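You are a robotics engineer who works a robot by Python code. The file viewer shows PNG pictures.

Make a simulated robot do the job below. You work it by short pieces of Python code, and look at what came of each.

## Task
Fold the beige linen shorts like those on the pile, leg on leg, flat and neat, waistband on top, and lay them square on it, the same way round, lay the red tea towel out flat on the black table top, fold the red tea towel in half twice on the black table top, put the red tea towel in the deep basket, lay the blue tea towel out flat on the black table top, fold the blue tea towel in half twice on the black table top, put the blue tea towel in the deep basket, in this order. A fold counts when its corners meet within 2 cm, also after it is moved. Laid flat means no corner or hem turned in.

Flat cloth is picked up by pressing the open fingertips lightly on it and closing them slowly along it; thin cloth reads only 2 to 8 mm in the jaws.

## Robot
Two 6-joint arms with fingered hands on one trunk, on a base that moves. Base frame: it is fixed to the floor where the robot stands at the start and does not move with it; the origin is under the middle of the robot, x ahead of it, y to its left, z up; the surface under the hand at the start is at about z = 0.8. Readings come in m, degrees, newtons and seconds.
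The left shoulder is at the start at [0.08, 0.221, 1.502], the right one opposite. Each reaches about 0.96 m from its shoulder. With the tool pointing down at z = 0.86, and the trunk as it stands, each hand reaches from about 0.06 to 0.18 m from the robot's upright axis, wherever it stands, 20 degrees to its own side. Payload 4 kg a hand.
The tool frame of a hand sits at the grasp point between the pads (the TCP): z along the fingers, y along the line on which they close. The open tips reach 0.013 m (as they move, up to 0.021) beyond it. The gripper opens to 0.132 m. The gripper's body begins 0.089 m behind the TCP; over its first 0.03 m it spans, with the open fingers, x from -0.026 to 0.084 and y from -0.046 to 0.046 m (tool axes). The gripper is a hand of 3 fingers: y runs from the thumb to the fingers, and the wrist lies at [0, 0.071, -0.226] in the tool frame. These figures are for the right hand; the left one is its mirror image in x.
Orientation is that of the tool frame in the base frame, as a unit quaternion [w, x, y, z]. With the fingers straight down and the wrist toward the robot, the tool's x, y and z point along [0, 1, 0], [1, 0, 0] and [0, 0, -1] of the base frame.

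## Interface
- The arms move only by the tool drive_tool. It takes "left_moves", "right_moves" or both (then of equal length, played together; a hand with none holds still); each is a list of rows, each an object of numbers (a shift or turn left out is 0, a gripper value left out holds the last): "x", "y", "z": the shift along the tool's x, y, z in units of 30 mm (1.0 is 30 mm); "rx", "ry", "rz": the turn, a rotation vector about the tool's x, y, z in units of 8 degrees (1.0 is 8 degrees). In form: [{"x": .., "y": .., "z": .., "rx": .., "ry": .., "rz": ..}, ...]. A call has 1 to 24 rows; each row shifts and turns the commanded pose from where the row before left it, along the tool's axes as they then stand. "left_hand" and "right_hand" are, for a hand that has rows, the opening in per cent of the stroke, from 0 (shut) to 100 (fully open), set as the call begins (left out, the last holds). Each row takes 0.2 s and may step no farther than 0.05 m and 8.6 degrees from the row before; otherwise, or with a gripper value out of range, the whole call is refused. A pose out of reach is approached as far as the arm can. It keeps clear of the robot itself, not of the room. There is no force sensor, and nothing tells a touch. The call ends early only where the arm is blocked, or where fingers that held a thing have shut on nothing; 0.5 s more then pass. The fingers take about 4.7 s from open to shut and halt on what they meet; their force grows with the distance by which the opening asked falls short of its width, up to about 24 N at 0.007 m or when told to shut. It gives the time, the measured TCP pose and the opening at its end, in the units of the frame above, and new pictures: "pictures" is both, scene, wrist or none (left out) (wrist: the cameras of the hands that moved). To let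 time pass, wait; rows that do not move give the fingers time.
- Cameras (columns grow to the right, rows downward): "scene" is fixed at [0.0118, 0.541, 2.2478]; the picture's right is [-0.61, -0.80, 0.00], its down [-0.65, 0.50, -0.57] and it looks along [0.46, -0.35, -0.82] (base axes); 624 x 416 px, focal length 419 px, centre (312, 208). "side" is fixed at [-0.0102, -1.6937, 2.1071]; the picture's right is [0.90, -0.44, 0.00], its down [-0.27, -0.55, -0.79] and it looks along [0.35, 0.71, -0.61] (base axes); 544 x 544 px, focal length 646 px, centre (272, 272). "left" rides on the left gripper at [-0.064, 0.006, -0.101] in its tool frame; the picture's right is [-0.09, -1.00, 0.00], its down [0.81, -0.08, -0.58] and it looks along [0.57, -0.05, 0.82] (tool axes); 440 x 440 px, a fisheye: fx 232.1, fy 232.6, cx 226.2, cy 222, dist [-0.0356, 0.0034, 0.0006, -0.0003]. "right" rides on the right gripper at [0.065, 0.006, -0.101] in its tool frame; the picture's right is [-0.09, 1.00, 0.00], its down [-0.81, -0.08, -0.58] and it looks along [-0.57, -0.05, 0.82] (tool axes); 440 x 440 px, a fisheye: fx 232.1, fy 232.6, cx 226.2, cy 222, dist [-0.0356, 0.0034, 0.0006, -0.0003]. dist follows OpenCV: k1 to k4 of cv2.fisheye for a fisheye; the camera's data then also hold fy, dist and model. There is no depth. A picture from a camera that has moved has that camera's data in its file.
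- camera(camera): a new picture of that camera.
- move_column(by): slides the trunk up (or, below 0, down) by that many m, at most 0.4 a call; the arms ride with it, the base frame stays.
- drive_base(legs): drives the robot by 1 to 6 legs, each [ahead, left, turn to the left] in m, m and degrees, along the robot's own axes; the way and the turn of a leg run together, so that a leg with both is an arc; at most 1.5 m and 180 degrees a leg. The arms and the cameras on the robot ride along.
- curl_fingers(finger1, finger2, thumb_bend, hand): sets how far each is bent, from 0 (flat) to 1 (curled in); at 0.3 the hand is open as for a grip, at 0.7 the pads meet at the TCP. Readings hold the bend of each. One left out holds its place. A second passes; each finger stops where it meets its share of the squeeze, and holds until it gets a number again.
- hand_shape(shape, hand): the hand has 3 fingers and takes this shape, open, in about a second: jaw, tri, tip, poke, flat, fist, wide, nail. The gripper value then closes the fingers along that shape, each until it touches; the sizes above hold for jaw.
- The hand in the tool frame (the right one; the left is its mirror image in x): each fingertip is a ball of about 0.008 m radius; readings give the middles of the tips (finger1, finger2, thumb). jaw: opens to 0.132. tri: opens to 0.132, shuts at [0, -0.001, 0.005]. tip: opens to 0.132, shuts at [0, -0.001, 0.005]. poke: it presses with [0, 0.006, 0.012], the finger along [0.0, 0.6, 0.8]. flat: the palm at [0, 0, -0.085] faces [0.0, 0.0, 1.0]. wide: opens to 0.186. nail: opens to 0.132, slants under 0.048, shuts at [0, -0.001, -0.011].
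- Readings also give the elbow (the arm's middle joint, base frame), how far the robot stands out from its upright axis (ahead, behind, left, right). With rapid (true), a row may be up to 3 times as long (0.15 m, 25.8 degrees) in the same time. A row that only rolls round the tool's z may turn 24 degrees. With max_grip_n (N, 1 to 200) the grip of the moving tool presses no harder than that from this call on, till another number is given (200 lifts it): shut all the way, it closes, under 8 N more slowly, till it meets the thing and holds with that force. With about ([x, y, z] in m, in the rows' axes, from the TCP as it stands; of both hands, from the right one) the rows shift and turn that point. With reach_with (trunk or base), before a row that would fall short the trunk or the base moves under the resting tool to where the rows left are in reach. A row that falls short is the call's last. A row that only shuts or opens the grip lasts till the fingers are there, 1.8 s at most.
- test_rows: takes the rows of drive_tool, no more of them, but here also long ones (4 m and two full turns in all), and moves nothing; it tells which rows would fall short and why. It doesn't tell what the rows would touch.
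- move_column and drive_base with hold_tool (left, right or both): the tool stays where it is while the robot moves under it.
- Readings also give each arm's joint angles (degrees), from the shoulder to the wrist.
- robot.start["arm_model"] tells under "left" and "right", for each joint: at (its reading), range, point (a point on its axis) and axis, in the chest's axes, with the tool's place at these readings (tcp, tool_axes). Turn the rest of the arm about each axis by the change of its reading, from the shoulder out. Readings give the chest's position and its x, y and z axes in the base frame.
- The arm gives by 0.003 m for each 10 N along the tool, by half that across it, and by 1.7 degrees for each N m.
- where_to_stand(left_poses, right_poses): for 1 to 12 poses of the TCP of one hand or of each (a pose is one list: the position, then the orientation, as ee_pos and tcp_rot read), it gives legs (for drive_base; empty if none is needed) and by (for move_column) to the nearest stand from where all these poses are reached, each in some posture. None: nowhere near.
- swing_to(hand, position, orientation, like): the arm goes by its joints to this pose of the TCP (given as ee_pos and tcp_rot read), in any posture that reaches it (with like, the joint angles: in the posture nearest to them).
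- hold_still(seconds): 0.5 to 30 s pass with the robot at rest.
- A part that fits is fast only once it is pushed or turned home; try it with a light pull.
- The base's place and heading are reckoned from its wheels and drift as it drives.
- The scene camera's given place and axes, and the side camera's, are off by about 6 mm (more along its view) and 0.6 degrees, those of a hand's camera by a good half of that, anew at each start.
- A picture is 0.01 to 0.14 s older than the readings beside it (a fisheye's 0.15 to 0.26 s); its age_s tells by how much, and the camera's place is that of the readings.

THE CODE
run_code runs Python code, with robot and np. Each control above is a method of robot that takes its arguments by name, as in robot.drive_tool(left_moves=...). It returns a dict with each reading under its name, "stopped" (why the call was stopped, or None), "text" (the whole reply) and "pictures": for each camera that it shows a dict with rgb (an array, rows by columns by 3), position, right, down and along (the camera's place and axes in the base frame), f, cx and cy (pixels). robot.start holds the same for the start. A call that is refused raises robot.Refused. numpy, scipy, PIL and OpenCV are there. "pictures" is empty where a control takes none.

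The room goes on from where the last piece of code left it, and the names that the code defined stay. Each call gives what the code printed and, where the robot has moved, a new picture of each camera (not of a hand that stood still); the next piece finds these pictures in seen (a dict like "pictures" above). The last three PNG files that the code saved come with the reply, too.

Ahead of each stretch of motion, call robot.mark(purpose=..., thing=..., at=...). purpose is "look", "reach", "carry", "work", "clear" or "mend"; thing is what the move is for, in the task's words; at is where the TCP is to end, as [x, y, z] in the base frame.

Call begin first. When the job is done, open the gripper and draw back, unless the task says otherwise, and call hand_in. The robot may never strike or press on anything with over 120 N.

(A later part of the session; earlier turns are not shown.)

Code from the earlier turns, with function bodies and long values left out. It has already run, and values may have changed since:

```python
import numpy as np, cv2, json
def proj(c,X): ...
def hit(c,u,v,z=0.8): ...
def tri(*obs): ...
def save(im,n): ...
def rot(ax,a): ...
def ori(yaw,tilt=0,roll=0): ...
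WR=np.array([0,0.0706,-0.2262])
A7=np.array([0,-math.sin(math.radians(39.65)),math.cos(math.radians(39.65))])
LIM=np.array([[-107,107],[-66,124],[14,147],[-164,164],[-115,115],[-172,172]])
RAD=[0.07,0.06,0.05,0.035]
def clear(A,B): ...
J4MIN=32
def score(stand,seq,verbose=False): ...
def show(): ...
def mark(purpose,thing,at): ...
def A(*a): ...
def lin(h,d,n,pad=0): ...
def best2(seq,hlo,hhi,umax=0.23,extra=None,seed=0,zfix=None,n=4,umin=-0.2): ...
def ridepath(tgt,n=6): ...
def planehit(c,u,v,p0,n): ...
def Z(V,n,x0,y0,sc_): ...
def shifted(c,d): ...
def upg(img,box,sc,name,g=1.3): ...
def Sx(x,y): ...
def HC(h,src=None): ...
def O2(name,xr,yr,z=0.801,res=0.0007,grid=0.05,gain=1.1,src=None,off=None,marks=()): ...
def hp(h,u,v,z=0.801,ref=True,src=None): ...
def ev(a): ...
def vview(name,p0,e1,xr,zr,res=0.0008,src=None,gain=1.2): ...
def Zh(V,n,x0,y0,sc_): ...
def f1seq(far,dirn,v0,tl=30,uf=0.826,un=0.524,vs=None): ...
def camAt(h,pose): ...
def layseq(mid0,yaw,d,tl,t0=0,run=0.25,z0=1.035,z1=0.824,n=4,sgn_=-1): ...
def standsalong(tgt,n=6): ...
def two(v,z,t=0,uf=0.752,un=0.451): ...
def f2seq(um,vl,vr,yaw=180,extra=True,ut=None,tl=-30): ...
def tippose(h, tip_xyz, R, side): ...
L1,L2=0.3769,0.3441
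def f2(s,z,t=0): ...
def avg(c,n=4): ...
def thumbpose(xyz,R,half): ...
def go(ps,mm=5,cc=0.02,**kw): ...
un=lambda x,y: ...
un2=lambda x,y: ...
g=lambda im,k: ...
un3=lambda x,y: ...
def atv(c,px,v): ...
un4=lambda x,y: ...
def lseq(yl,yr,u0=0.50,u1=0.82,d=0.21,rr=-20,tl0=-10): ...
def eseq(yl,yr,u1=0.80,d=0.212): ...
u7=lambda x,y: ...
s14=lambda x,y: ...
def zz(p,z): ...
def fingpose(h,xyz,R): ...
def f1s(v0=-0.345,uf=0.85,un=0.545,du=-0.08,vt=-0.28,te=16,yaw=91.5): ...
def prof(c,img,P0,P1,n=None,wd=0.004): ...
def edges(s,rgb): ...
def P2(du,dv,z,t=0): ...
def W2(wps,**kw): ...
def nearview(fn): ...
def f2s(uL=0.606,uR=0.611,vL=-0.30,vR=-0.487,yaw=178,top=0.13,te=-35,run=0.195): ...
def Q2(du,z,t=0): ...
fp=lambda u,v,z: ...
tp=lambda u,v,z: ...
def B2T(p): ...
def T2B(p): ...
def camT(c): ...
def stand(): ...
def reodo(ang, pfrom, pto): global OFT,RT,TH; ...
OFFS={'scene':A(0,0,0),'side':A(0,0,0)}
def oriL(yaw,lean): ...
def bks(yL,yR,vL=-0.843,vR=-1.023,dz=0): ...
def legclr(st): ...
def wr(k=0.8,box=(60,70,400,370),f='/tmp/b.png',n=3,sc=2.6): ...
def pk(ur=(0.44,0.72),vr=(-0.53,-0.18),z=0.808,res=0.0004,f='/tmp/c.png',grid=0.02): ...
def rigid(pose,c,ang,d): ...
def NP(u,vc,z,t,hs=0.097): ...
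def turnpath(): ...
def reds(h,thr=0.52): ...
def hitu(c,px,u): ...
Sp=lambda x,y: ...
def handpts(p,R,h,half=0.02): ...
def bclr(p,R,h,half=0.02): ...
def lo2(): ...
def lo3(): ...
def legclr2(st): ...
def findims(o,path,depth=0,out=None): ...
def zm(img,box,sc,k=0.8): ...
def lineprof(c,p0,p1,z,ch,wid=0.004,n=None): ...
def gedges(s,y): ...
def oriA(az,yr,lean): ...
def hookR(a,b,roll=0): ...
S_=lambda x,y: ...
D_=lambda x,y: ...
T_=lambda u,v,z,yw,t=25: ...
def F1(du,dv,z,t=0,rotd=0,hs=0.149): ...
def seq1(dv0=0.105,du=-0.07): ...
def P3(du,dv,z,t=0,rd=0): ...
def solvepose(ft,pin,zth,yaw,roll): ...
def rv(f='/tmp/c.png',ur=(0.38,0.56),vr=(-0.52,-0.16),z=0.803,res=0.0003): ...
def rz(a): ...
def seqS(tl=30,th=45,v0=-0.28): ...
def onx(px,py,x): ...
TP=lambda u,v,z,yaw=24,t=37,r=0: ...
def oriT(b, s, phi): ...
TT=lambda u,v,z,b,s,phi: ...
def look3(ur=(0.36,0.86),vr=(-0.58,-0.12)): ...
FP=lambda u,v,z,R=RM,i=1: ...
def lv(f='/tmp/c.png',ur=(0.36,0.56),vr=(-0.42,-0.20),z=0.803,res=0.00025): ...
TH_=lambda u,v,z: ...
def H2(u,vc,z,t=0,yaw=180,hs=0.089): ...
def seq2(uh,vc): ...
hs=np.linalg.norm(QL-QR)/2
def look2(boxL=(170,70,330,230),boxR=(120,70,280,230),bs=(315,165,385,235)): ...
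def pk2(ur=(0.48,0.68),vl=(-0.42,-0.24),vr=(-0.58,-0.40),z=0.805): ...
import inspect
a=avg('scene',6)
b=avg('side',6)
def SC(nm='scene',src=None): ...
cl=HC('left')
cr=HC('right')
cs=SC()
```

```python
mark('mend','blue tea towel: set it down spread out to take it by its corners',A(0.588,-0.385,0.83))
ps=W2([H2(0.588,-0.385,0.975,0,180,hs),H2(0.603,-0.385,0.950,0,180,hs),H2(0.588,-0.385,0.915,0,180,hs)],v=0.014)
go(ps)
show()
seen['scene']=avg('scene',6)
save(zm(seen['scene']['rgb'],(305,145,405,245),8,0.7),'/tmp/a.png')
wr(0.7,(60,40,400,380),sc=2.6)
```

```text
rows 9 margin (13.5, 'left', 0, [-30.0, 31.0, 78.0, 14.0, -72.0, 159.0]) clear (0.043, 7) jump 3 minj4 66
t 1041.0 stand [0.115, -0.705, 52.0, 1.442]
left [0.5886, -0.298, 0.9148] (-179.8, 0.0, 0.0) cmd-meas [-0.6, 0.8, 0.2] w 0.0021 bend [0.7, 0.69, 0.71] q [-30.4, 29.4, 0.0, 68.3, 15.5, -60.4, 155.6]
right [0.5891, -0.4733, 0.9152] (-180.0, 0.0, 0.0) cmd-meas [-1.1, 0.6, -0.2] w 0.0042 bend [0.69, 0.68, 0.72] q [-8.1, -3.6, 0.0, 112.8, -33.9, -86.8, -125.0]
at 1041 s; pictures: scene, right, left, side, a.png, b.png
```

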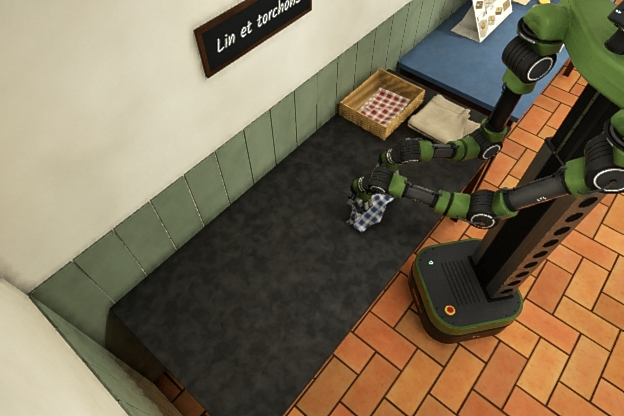

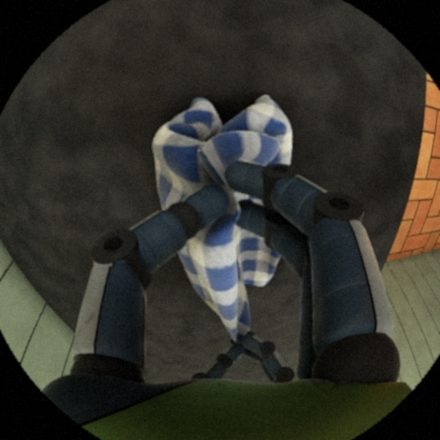

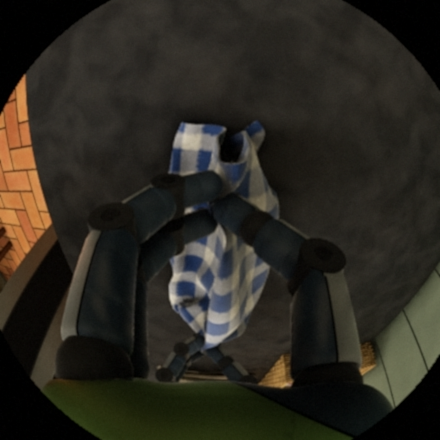

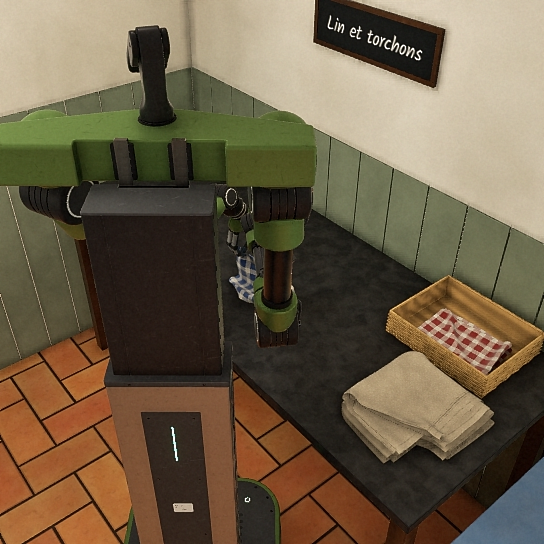

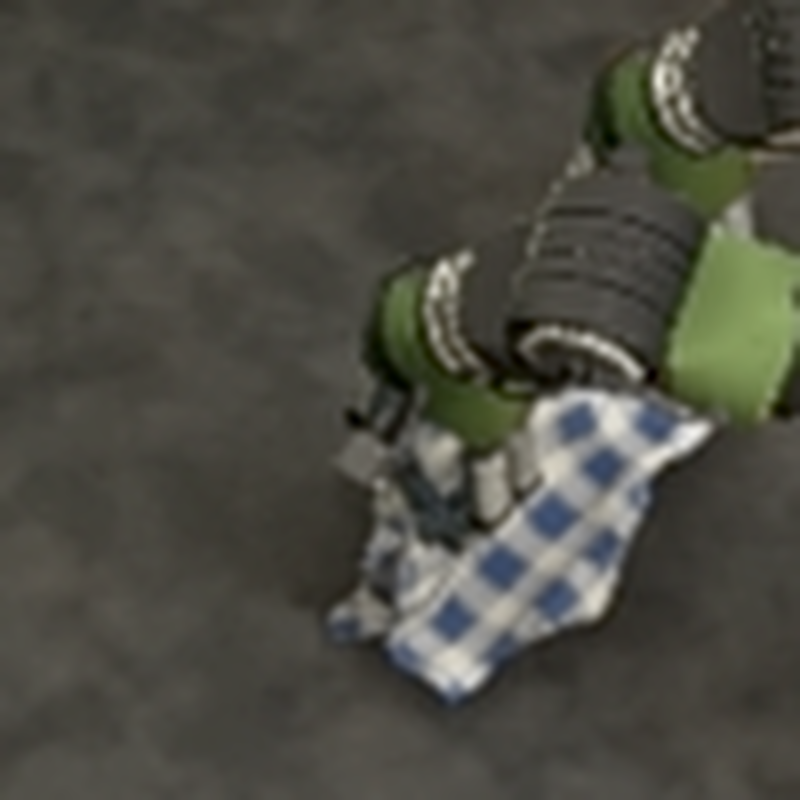

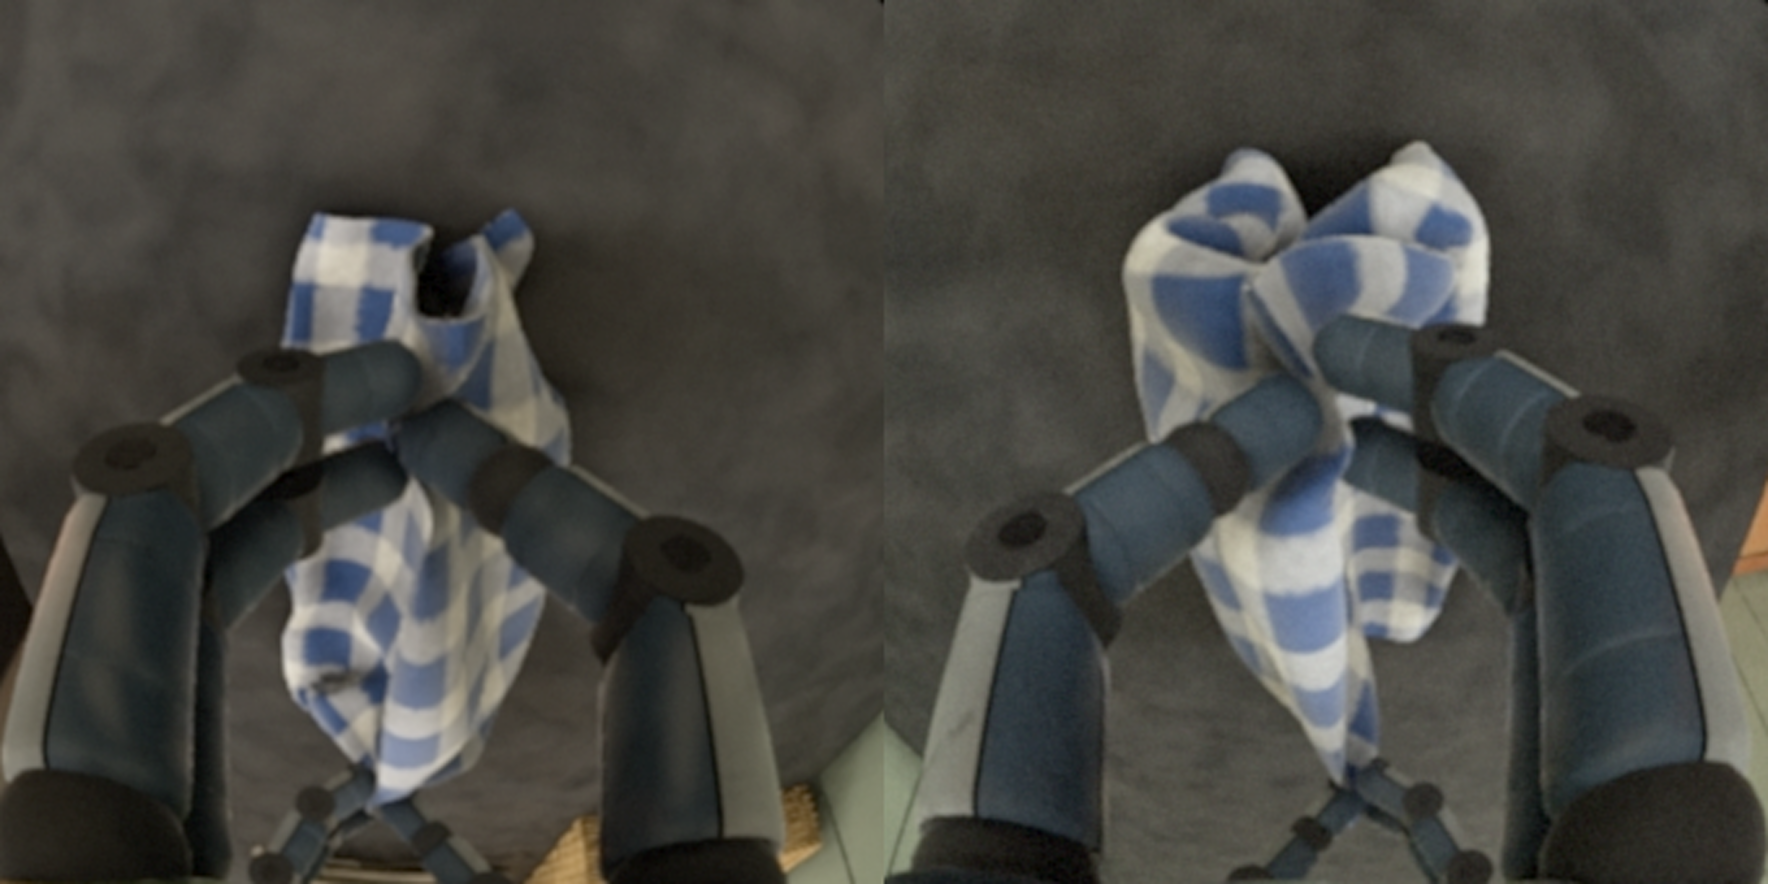

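```python
ps=W2([H2(0.570,-0.388,0.895,0,180,hs),H2(0.560,-0.395,0.870,0,180,hs)],v=0.014)
go(ps)
show()
seen['scene']=avg('scene',6)
save(zm(seen['scene']['rgb'],(315,150,415,250),8,0.7),'/tmp/a.png')
wr(0.7,(60,40,400,380),sc=2.6)
```

```text
rows 6 margin (17.1, 'left', 0, [-30.0, 29.0, 67.0, 16.0, -60.0, 155.0]) clear (0.043, 3) jump 2 minj4 67
t 1042.9 stand [0.115, -0.705, 52.0, 1.442]
left [0.5604, -0.3076, 0.8694] (-179.9, 0.2, -0.0) cmd-meas [-0.4, 0.3, 0.6] w 0.0021 bend [0.7, 0.69, 0.71] q [-30.3, 24.2, 0.0, 68.9, 16.3, -56.2, 153.9]
right [0.5609, -0.4828, 0.8701] (-179.9, -0.0, -0.2) cmd-meas [-0.9, 0.0, -0.1] w 0.0042 bend [0.69, 0.68, 0.72] q [-11.5, -8.0, 0.0, 109.5, -35.4, -82.4, -117.9]
at 1043 s; pictures: scene, right, left, side, a.png, b.png
```

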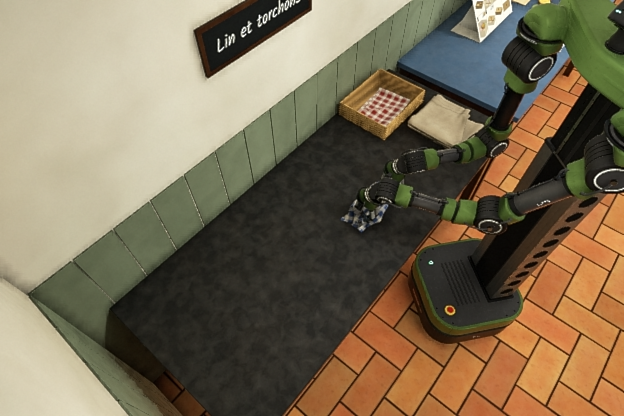

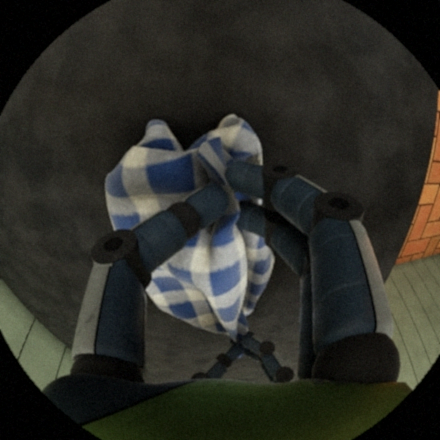

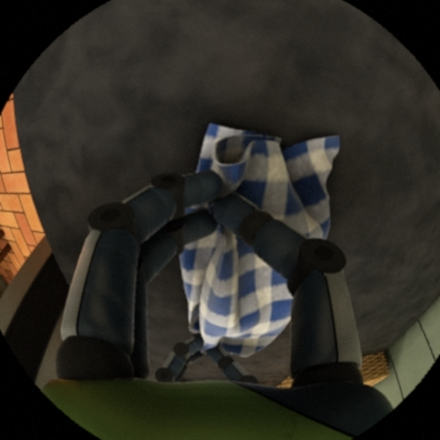

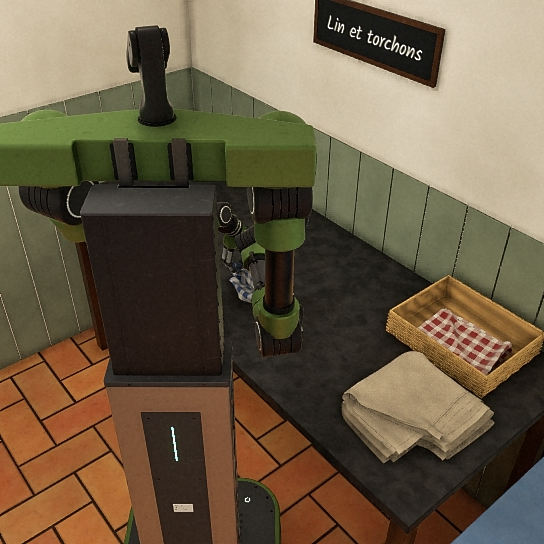

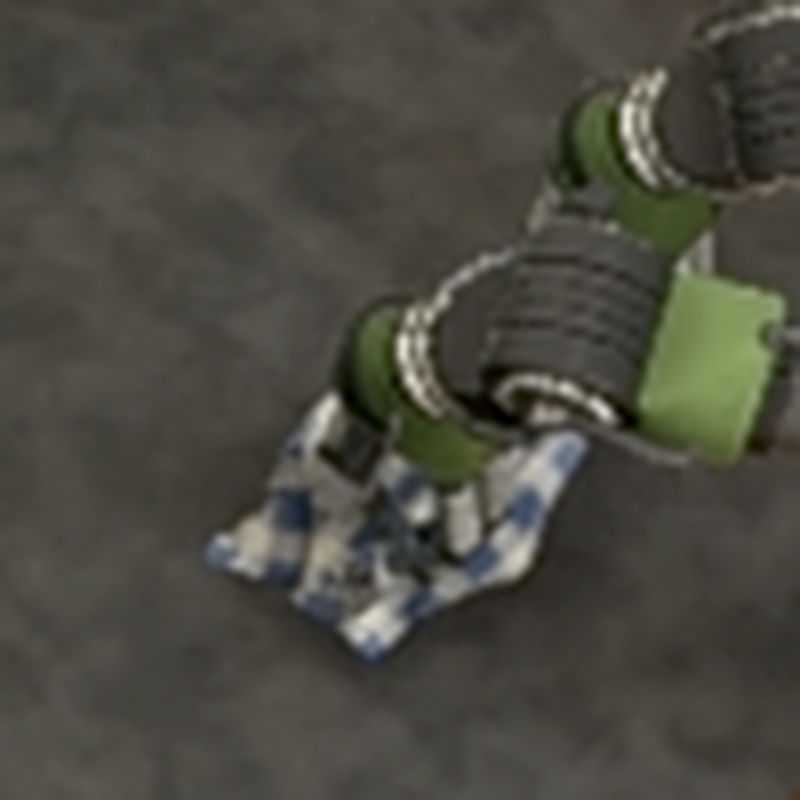

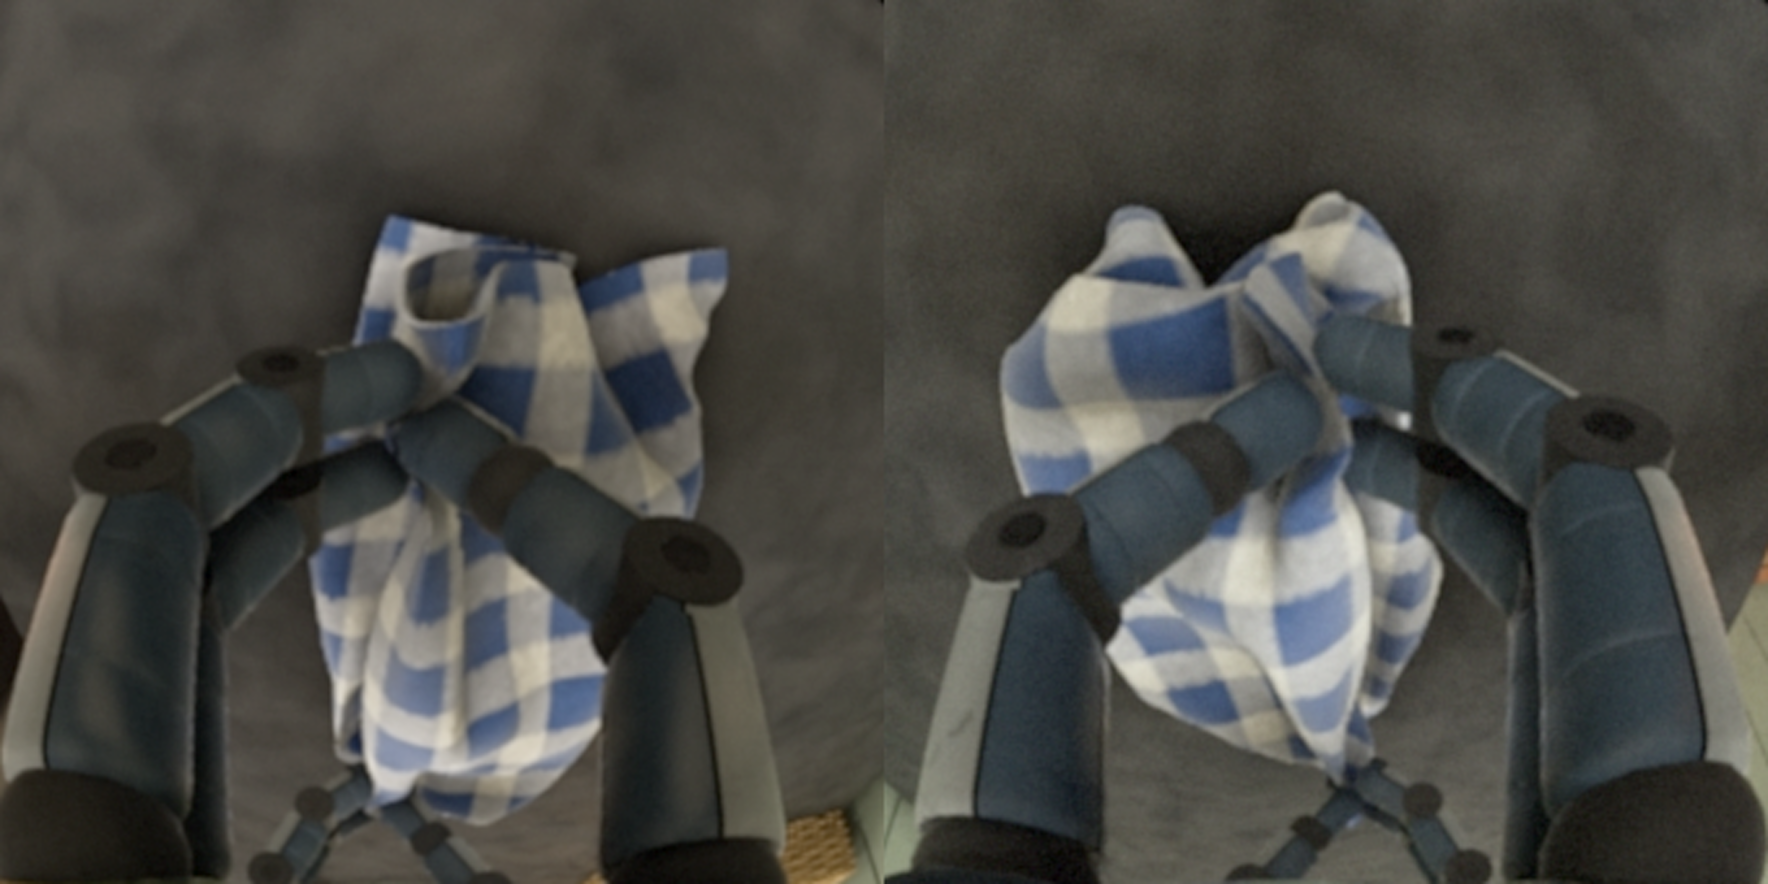

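```python
ps=W2([H2(0.578,-0.402,0.858,0,180,hs),H2(0.590,-0.410,0.838,0,180,hs)],v=0.014)
go(ps)
mark('clear','blue tea towel',A(0.59,-0.32,0.90))
go({h:lin(h,(0,0,0.004),4) for h in('left','right')},lh=28,rh=28)
ps=W2([H2(0.590,-0.410,0.905,0,180,hs)],v=0.025)
go(ps)
show()
seen['scene']=avg('scene',6)
save(zm(seen['scene']['rgb'],(315,150,415,250),8,0.7),'/tmp/a.png')
wr(0.7,(60,40,400,380),sc=2.6)
save(O2('left',(0.42,0.76),(-0.56,-0.2),z=0.803,res=0.0004,grid=0.02),'/tmp/c.png')
```

```text
rows 5 margin (18.1, 'left', 1, [-32.0, 27.0, 62.0, 16.0, -52.0, 154.0]) clear (0.044, 0) jump 4 minj4 53
rows 4 margin (18.2, 'left', 3, [-33.0, 30.0, 54.0, 16.0, -47.0, 154.0]) clear (0.046, 0) jump 0 minj4 54
rows 5 margin (14.4, 'left', 4, [-33.0, 29.0, 67.0, 14.0, -58.0, 158.0]) clear (0.046, 4) jump 4 minj4 57
t 1048.4 stand [0.115, -0.705, 52.0, 1.442]
left [0.5903, -0.3228, 0.9042] (-179.9, 0.1, -0.1) cmd-meas [-0.3, 0.6, 0.8] w 0.0374 bend [0.59, 0.59, 0.58] q [-32.9, 28.1, 0.0, 68.6, 13.9, -58.9, 158.0]
right [0.5912, -0.4982, 0.9048] (-180.0, -0.0, -0.2) cmd-meas [-1.2, 0.5, 0.2] w 0.0368 bend [0.59, 0.59, 0.59] q [-5.6, -7.0, 0.0, 114.4, -33.0, -84.0, -126.0]
at 1048 s; pictures: scene, right, left, side, a.png, b.png, c.png
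```

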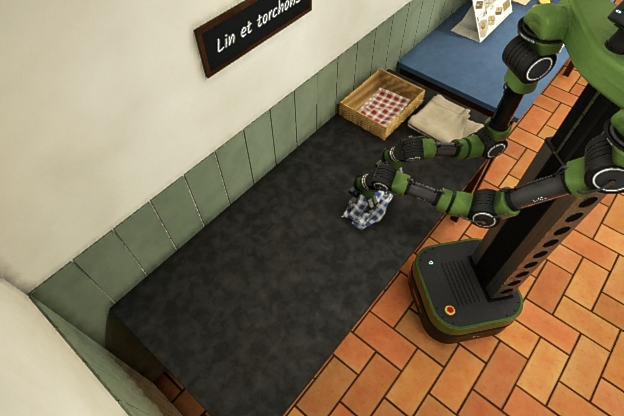

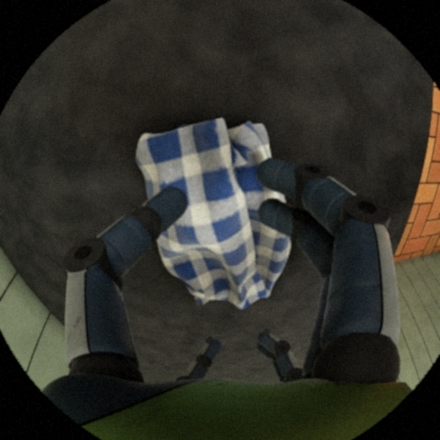

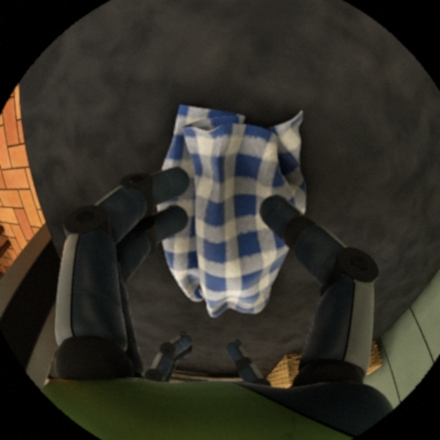

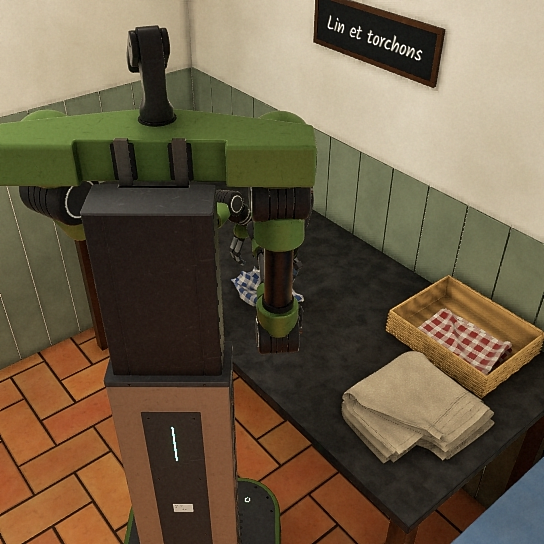

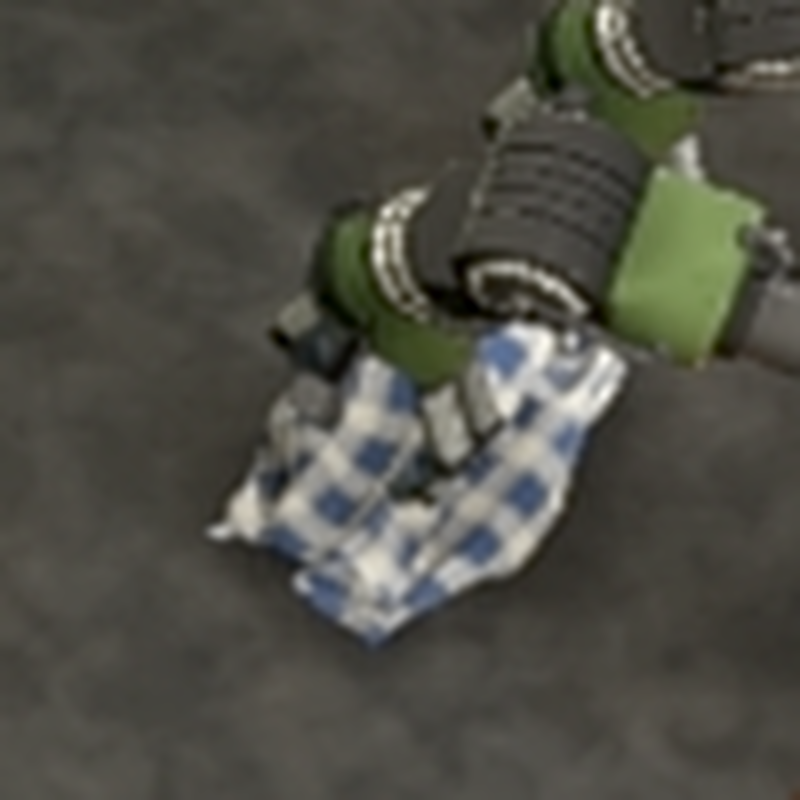

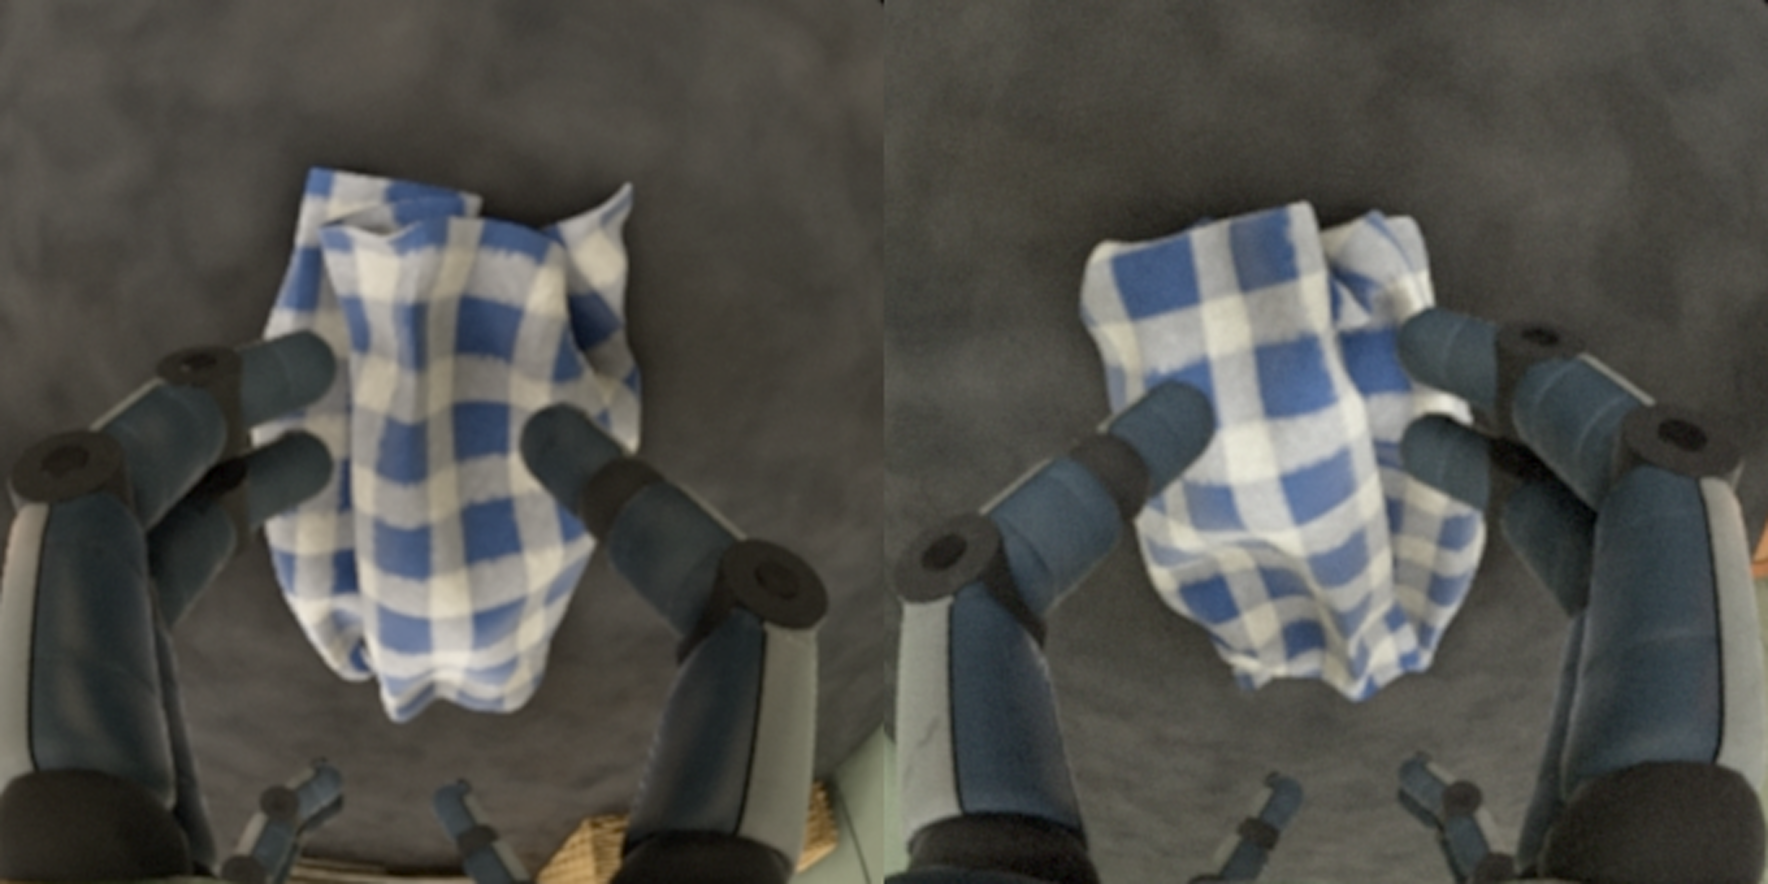

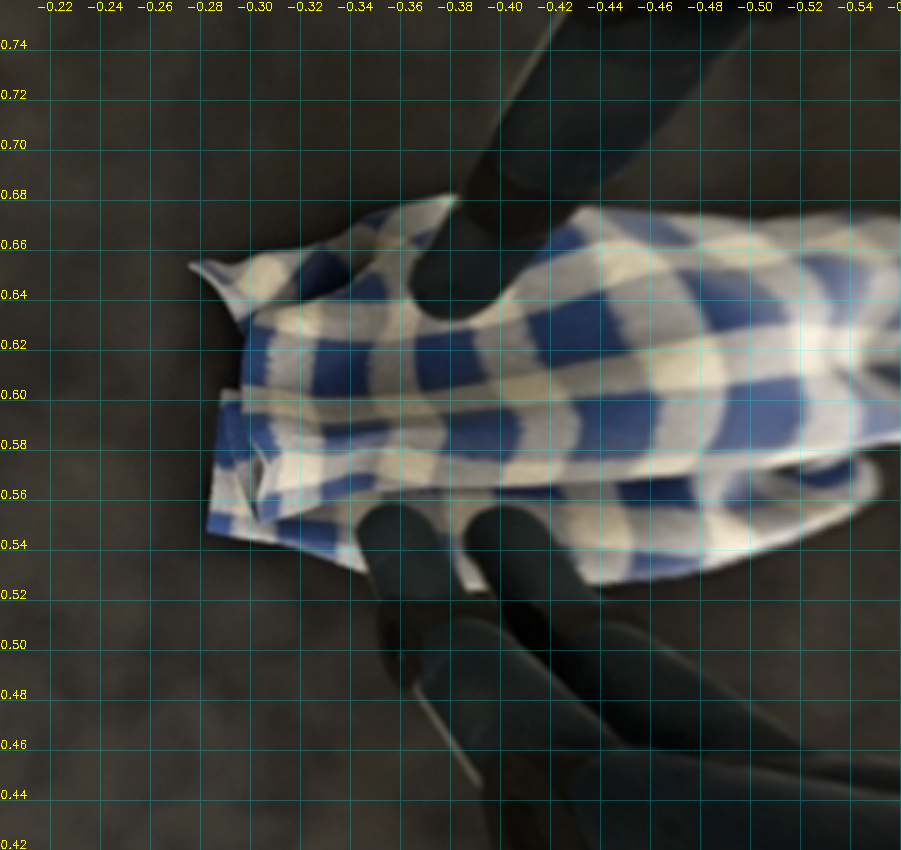

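```python
seen['left']=avg('left',10); seen['scene']=avg('scene',10); seen['side']=avg('side',8)
save(zm(seen['left']['rgb'],(160,90,320,220),10,0.7),'/tmp/b.png')
save(np.hstack([zm(seen['scene']['rgb'],(335,195,375,235),20,0.7),zm(seen['side']['rgb'],(222,262,262,302),20,0.7)]),'/tmp/a.png')
```

```text
at 1048 s; pictures: b.png, a.png
```

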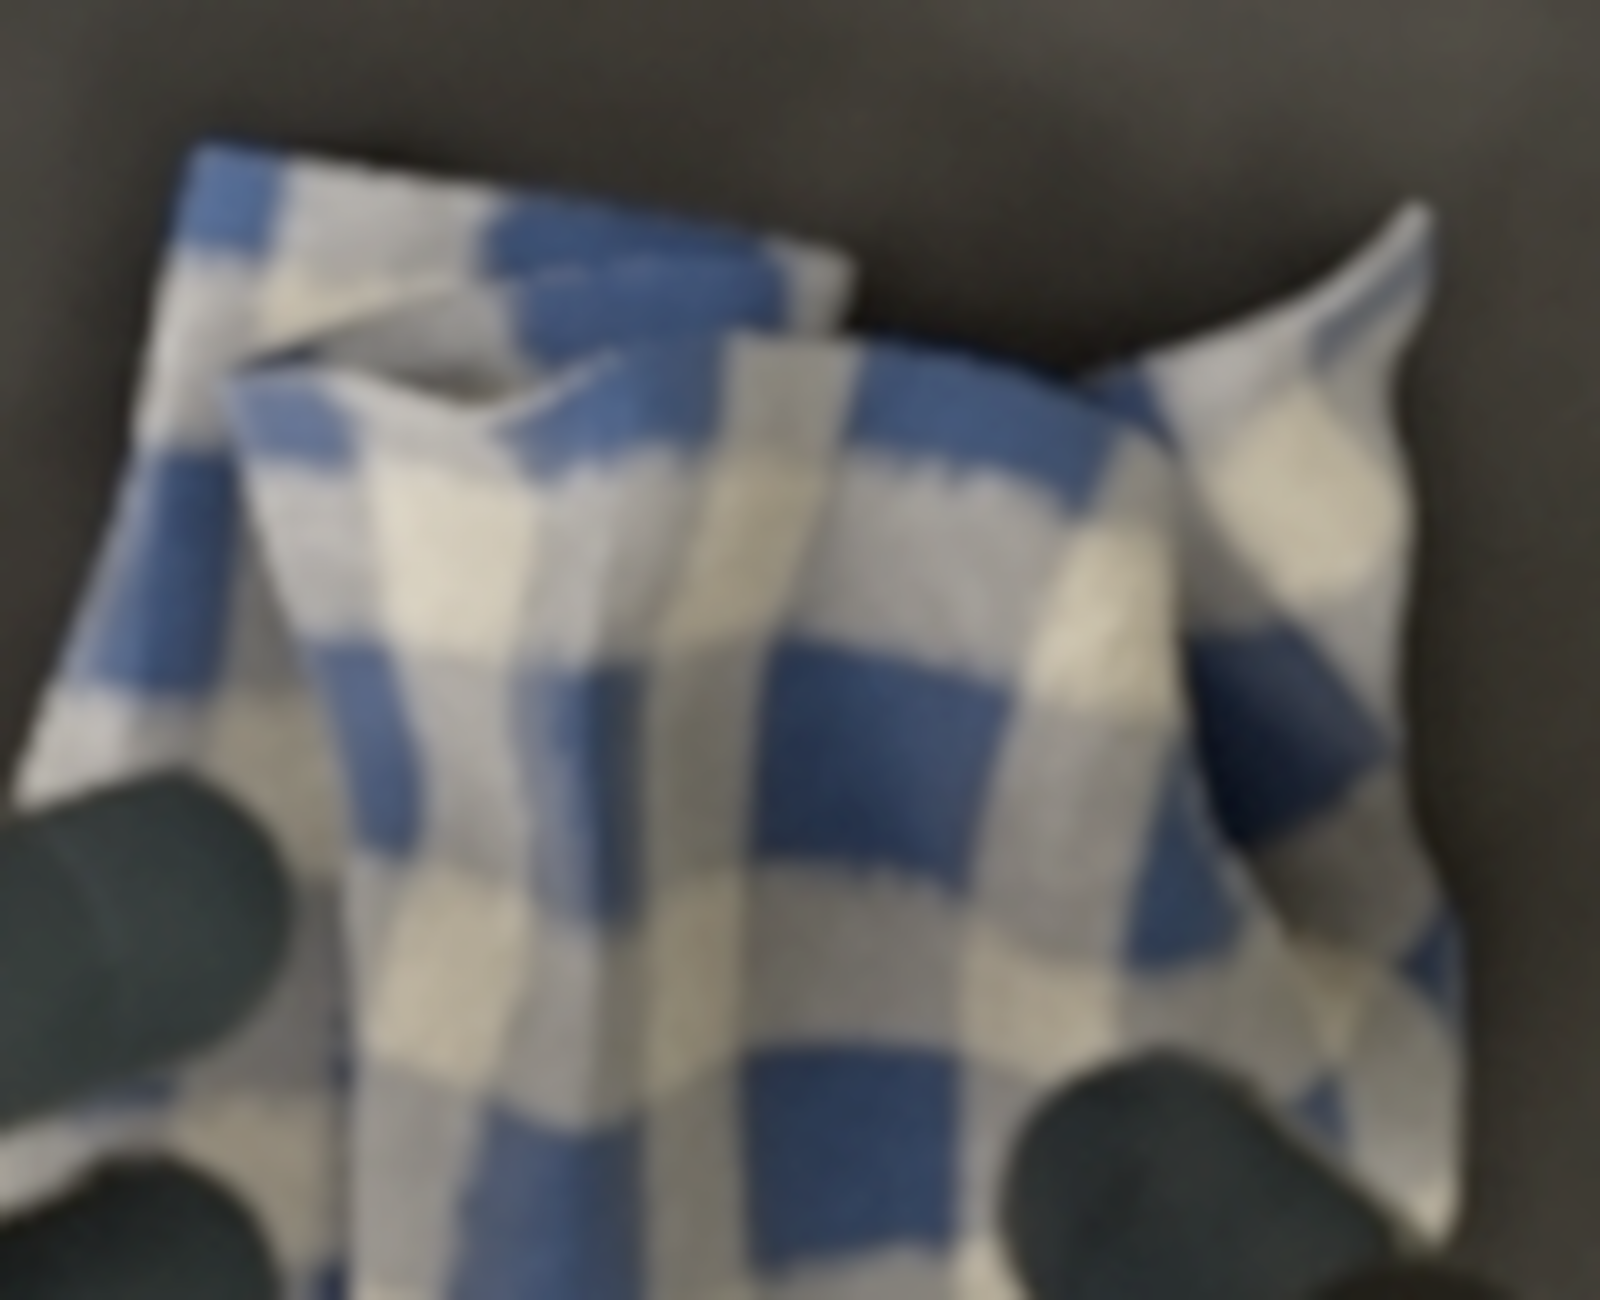

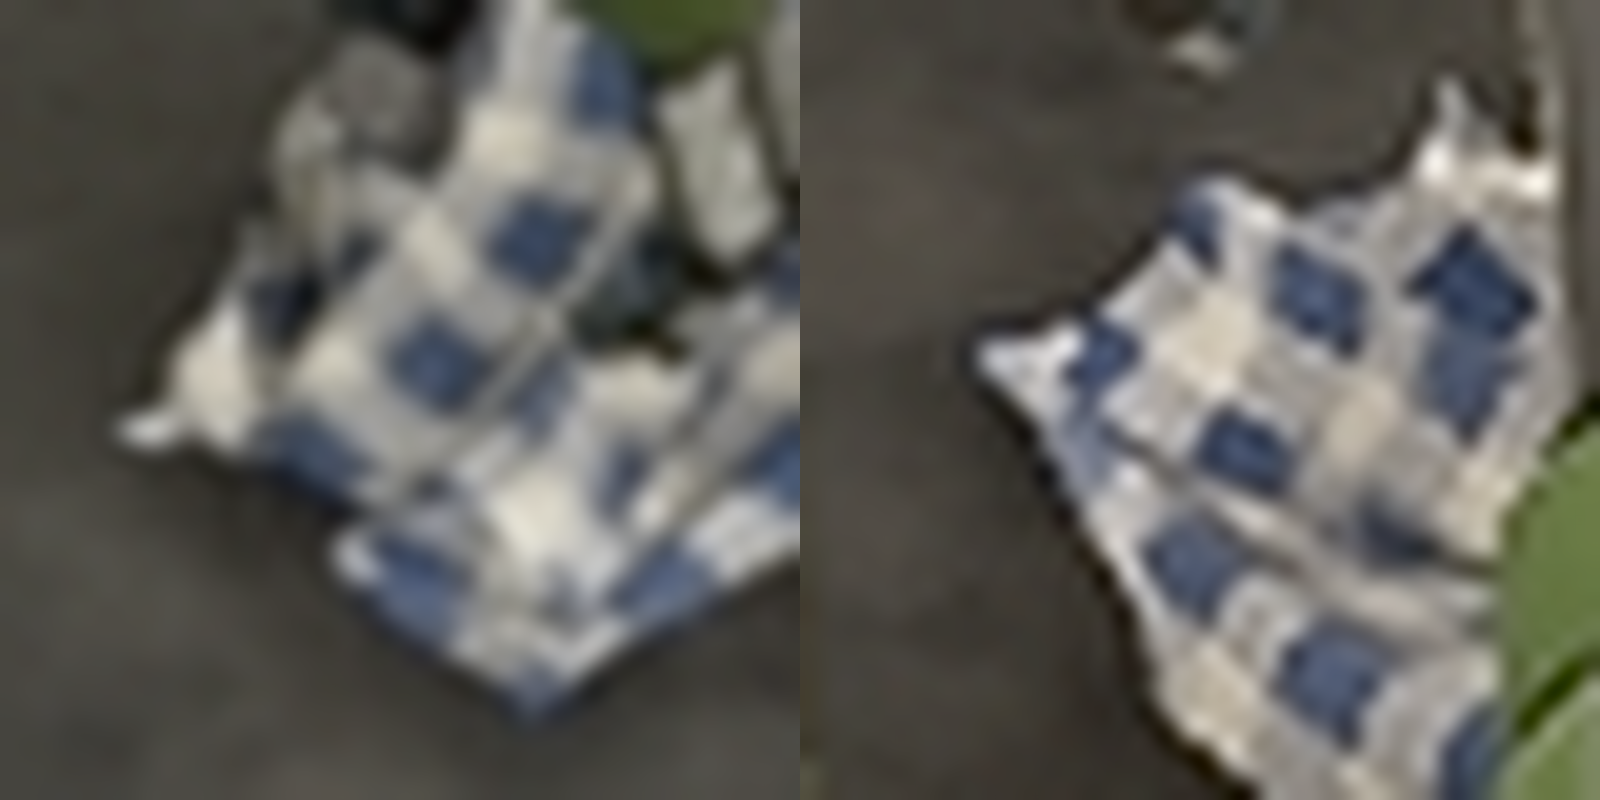

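```python
cl=HC('left'); cs=SC(); cd=SC('side')
def L_(x,y): return (cl,160+x/10-.5,90+y/10-.5)
def S_(x,y): return (cs,335+x/20-.5,195+y/20-.5)
def D_(x,y): return (cd,222+(x-800)/20-.5,262+y/20-.5)
for nm,o in dict(tip=(L_(1420,205),S_(115,430),D_(1450,80)),white=(L_(1300,490),S_(215,385),D_(1490,175)),blue=(L_(1270,730),S_(280,300),D_(1480,280)),
                 near=(L_(205,145),S_(530,720),D_(975,345)),blue2=(L_(870,770),S_(435,365),D_(1320,295)),pleat=(L_(230,380),S_(570,600))).items():
    X,e=tri(*o); print(nm,X.round(4),e)
print([hit(*L_(x,y),0.803).round(3) for x,y in((205,145),(850,260),(20,800),(1460,1230),(1400,750))])
```

```text
tip [ 0.6523 -0.2775  0.8175] [0.0044, 0.0059, 0.0026]
white [ 0.6445 -0.302   0.816 ] [0.001, 0.0049, 0.004]
blue [ 0.6398 -0.3225  0.8175] [0.0049, 0.0118, 0.0165]
near [ 0.5508 -0.2821  0.8126] [0.0012, 0.0018, 0.0011]
blue2 [ 0.6039 -0.3246  0.8302] [0.005, 0.0089, 0.0139]
pleat [ 0.5565 -0.2972  0.836 ] [0.0006, 0.0006]
[array([ 0.548, -0.282,  0.803]), array([ 0.604, -0.289,  0.803]), array([ 0.531, -0.346,  0.803]), array([ 0.684, -0.381,  0.803]), array([ 0.663, -0.328,  0.803])]
at 1048 s; pictures: none, as the robot has not moved
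```

```python
def CP(uc,v,z,lean,sp=0.296,yl=45,yr=-45):
    Rx=rot('x',lean)
    return (A(uc-sp/2,v,z),Rx@ori(yl)),(A(uc+sp/2,v,z),Rx@ori(yr))
def seqF(vH,uc=0.56,yl=45,yr=-45,top=60):
    k=dict(yl=yl,yr=yr)
    s=[((A(0.45,-0.27,0.92),ori(yl)),(A(0.657,-0.304,0.815),ori(yr+45))),
       ((A(0.562,-0.303,0.815),ori(yl-10)),(A(0.82,-0.30,0.88),ori(yr))),
       CP(0.64,-0.28,1.0,20,**k),CP(uc,vH+0.08,1.2,45,**k),CP(uc,vH+0.12,1.33,top,**k),CP(uc,vH+0.03,1.24,top,**k),CP(uc,vH-0.15,1.10,50,**k),CP(uc,vH-0.33,1.0,45,**k),
       CP(uc,vH-0.25,1.035,40,**k),CP(uc,vH-0.1,0.98,20,**k),CP(uc,vH-0.02,0.82,0,**k)]
    return s
st=stand()
for yl in (45,-135):
  for yr in(-45,135):
    for ch in(1.442,1.52,1.58):
        print(yl,yr,ch,[round(score((*st[:3],ch),seqF(vH,yl=yl,yr=yr)),1) for vH in(-0.3,-0.25,-0.2,-0.15,-0.1)])
score(st,seqF(-0.2),True)
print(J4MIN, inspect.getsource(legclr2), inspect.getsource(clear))
```

```text
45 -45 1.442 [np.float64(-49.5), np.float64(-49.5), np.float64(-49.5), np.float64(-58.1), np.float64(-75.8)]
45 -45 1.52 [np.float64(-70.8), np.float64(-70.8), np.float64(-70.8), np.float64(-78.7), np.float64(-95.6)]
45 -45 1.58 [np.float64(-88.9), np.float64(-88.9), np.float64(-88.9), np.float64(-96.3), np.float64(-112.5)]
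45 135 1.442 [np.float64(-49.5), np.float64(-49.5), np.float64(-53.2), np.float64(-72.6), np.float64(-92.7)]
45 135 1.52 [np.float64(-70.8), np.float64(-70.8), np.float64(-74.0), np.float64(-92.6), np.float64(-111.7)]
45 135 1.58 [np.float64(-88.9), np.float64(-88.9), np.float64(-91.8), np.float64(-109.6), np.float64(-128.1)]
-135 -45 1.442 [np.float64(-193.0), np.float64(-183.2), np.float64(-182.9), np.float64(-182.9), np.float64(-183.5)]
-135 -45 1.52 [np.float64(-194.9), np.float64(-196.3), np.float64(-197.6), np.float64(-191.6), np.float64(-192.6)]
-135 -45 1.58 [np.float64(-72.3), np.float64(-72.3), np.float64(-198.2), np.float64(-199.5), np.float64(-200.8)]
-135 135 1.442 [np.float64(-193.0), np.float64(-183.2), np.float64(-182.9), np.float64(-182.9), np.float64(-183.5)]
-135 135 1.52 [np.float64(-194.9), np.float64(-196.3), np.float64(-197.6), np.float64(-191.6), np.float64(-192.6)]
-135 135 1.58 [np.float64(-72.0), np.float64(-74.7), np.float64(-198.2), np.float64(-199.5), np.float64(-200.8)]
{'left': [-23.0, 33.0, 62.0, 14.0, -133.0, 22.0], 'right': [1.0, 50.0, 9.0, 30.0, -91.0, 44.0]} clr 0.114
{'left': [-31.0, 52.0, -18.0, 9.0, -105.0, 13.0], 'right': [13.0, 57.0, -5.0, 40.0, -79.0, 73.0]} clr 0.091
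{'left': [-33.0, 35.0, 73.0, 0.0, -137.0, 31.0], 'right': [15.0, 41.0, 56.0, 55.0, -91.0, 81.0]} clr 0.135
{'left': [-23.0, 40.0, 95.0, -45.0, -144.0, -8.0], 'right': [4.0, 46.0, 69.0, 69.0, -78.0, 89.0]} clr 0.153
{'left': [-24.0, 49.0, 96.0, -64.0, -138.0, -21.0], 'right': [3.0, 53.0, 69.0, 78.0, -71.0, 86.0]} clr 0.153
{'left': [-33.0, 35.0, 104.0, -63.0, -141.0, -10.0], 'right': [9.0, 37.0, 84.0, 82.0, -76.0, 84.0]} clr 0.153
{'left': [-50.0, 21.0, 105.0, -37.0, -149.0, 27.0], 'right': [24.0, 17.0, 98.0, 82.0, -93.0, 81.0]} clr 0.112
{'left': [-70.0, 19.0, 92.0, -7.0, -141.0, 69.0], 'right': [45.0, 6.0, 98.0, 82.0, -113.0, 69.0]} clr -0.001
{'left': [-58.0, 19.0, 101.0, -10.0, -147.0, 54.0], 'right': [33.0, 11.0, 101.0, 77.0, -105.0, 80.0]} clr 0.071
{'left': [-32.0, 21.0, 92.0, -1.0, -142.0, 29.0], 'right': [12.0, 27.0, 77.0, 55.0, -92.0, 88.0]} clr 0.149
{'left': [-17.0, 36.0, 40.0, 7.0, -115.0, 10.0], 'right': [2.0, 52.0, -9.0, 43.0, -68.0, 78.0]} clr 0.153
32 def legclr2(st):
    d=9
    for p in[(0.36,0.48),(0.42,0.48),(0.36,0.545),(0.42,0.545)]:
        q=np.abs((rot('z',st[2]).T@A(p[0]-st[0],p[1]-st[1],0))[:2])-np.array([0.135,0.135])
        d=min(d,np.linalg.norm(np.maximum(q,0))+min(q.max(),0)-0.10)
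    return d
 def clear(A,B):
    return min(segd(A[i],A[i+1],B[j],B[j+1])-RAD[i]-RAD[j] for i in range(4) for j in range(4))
at 1048 s; pictures: none, as the robot has not moved
```

```python
print(A7,WR,L1,L2,RAD)
def best3(seq,hlo,hhi,extra=None,**k): return best2(seq,hlo,hhi,umax=0.235,extra=extra,**k)
def seqG(vH,uc,yn,yf,face,top,zt=1.30):
    # yn: yaw at near corner, yf: yaw at far corner ; face +1: robot faces +v (left near)
    def P_(v,z,lean):
        Rx=rot('x',lean); n=(A(uc-0.148,v,z),Rx@ori(yn)); f=(A(uc+0.148,v,z),Rx@ori(yf))
        return (n,f) if face>0 else (f,n)
    return [P_(vH-0.05,0.815,0),P_(vH-0.03,1.0,top*0.3),P_(vH+0.05,1.18,top*0.7),P_(vH+0.08,zt,top),P_(vH-0.02,1.21,top*0.9),P_(vH-0.15,1.10,top*0.7),P_(vH-0.30,1.01,top*0.5),P_(vH-0.25,1.035,top*0.5),P_(vH-0.1,0.98,top*0.25),P_(vH-0.02,0.82,0)]
import time
t0=time.time()
for face in(1,-1):
  for yn in(45,-135):
    for yf in(135,-45):
      for top in(0,40,-40):
        if time.time()-t0>100: break
        s=seqG(-0.2,0.56,yn,yf,face,top)
        r=best2(s,*((10,100) if face>0 else (-100,-10)),umax=0.235,n=1)
        print(face,yn,yf,top,r)
```

```text
[ 0.         -0.63809615  0.76995669] [ 0.      0.0706 -0.2262] 0.3769 0.3441 [0.07, 0.06, 0.05, 0.035]
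1 45 135 0 ((0.166, -0.094, 10.5, 1.425), -29.5)
1 45 135 40 ((-0.077, -0.425, 58.8, 1.336), -32.8)
1 45 135 -40 ((0.121, -0.2, 21.5, 1.467), -29.5)
1 45 -45 0 ((0.038, -0.3, 15.5, 1.474), -35.2)
1 45 -45 40 ((0.235, -0.76, 66.1, 1.52), -32.5)
1 45 -45 -40 ((0.13, -0.299, 12.2, 1.533), -24.7)
1 -135 135 0 ((0.116, -0.588, 47.1, 1.437), -12.3)
1 -135 135 40 ((-0.033, -0.324, 99.7, 1.386), -26.4)
1 -135 135 -40 ((0.118, -0.561, 63.3, 1.457), -12.4)
1 -135 -45 0 ((0.187, -0.658, 51.5, 1.471), -7.6)
1 -135 -45 40 ((0.188, -0.253, 43.5, 1.58), -30.5)
1 -135 -45 -40 ((0.234, -0.595, 52.4, 1.569), -13.1)
-1 45 135 0 ((-0.097, -0.002, -54.9, 1.303), -27.8)
-1 45 135 40 ((0.116, -0.4, -10.2, 1.542), -33.8)
-1 45 135 -40 ((0.235, 0.322, -75.1, 1.336), -2.6)
-1 45 -45 0 ((0.087, -0.322, -75.9, 1.477), -41.7)
-1 45 -45 40 ((0.183, -0.332, -12.6, 1.57), -36.2)
-1 45 -45 -40 ((0.152, -0.359, -96.8, 1.526), -38.7)
-1 -135 135 0 ((-0.076, -0.116, -37.5, 1.347), -3.0)
-1 -135 135 40 ((0.229, -0.665, -62.9, 1.401), -23.3)
-1 -135 135 -40 ((-0.118, -0.148, -33.9, 1.372), 1.2)
-1 -135 -45 0 ((0.074, -0.572, -85.3, 1.398), -23.9)
-1 -135 -45 40 ((0.213, -0.666, -64.4, 1.368), -18.4)
-1 -135 -45 -40 ((0.125, -0.471, -82.6, 1.549), -27.5)
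at 1048 s; pictures: none, as the robot has not moved
```

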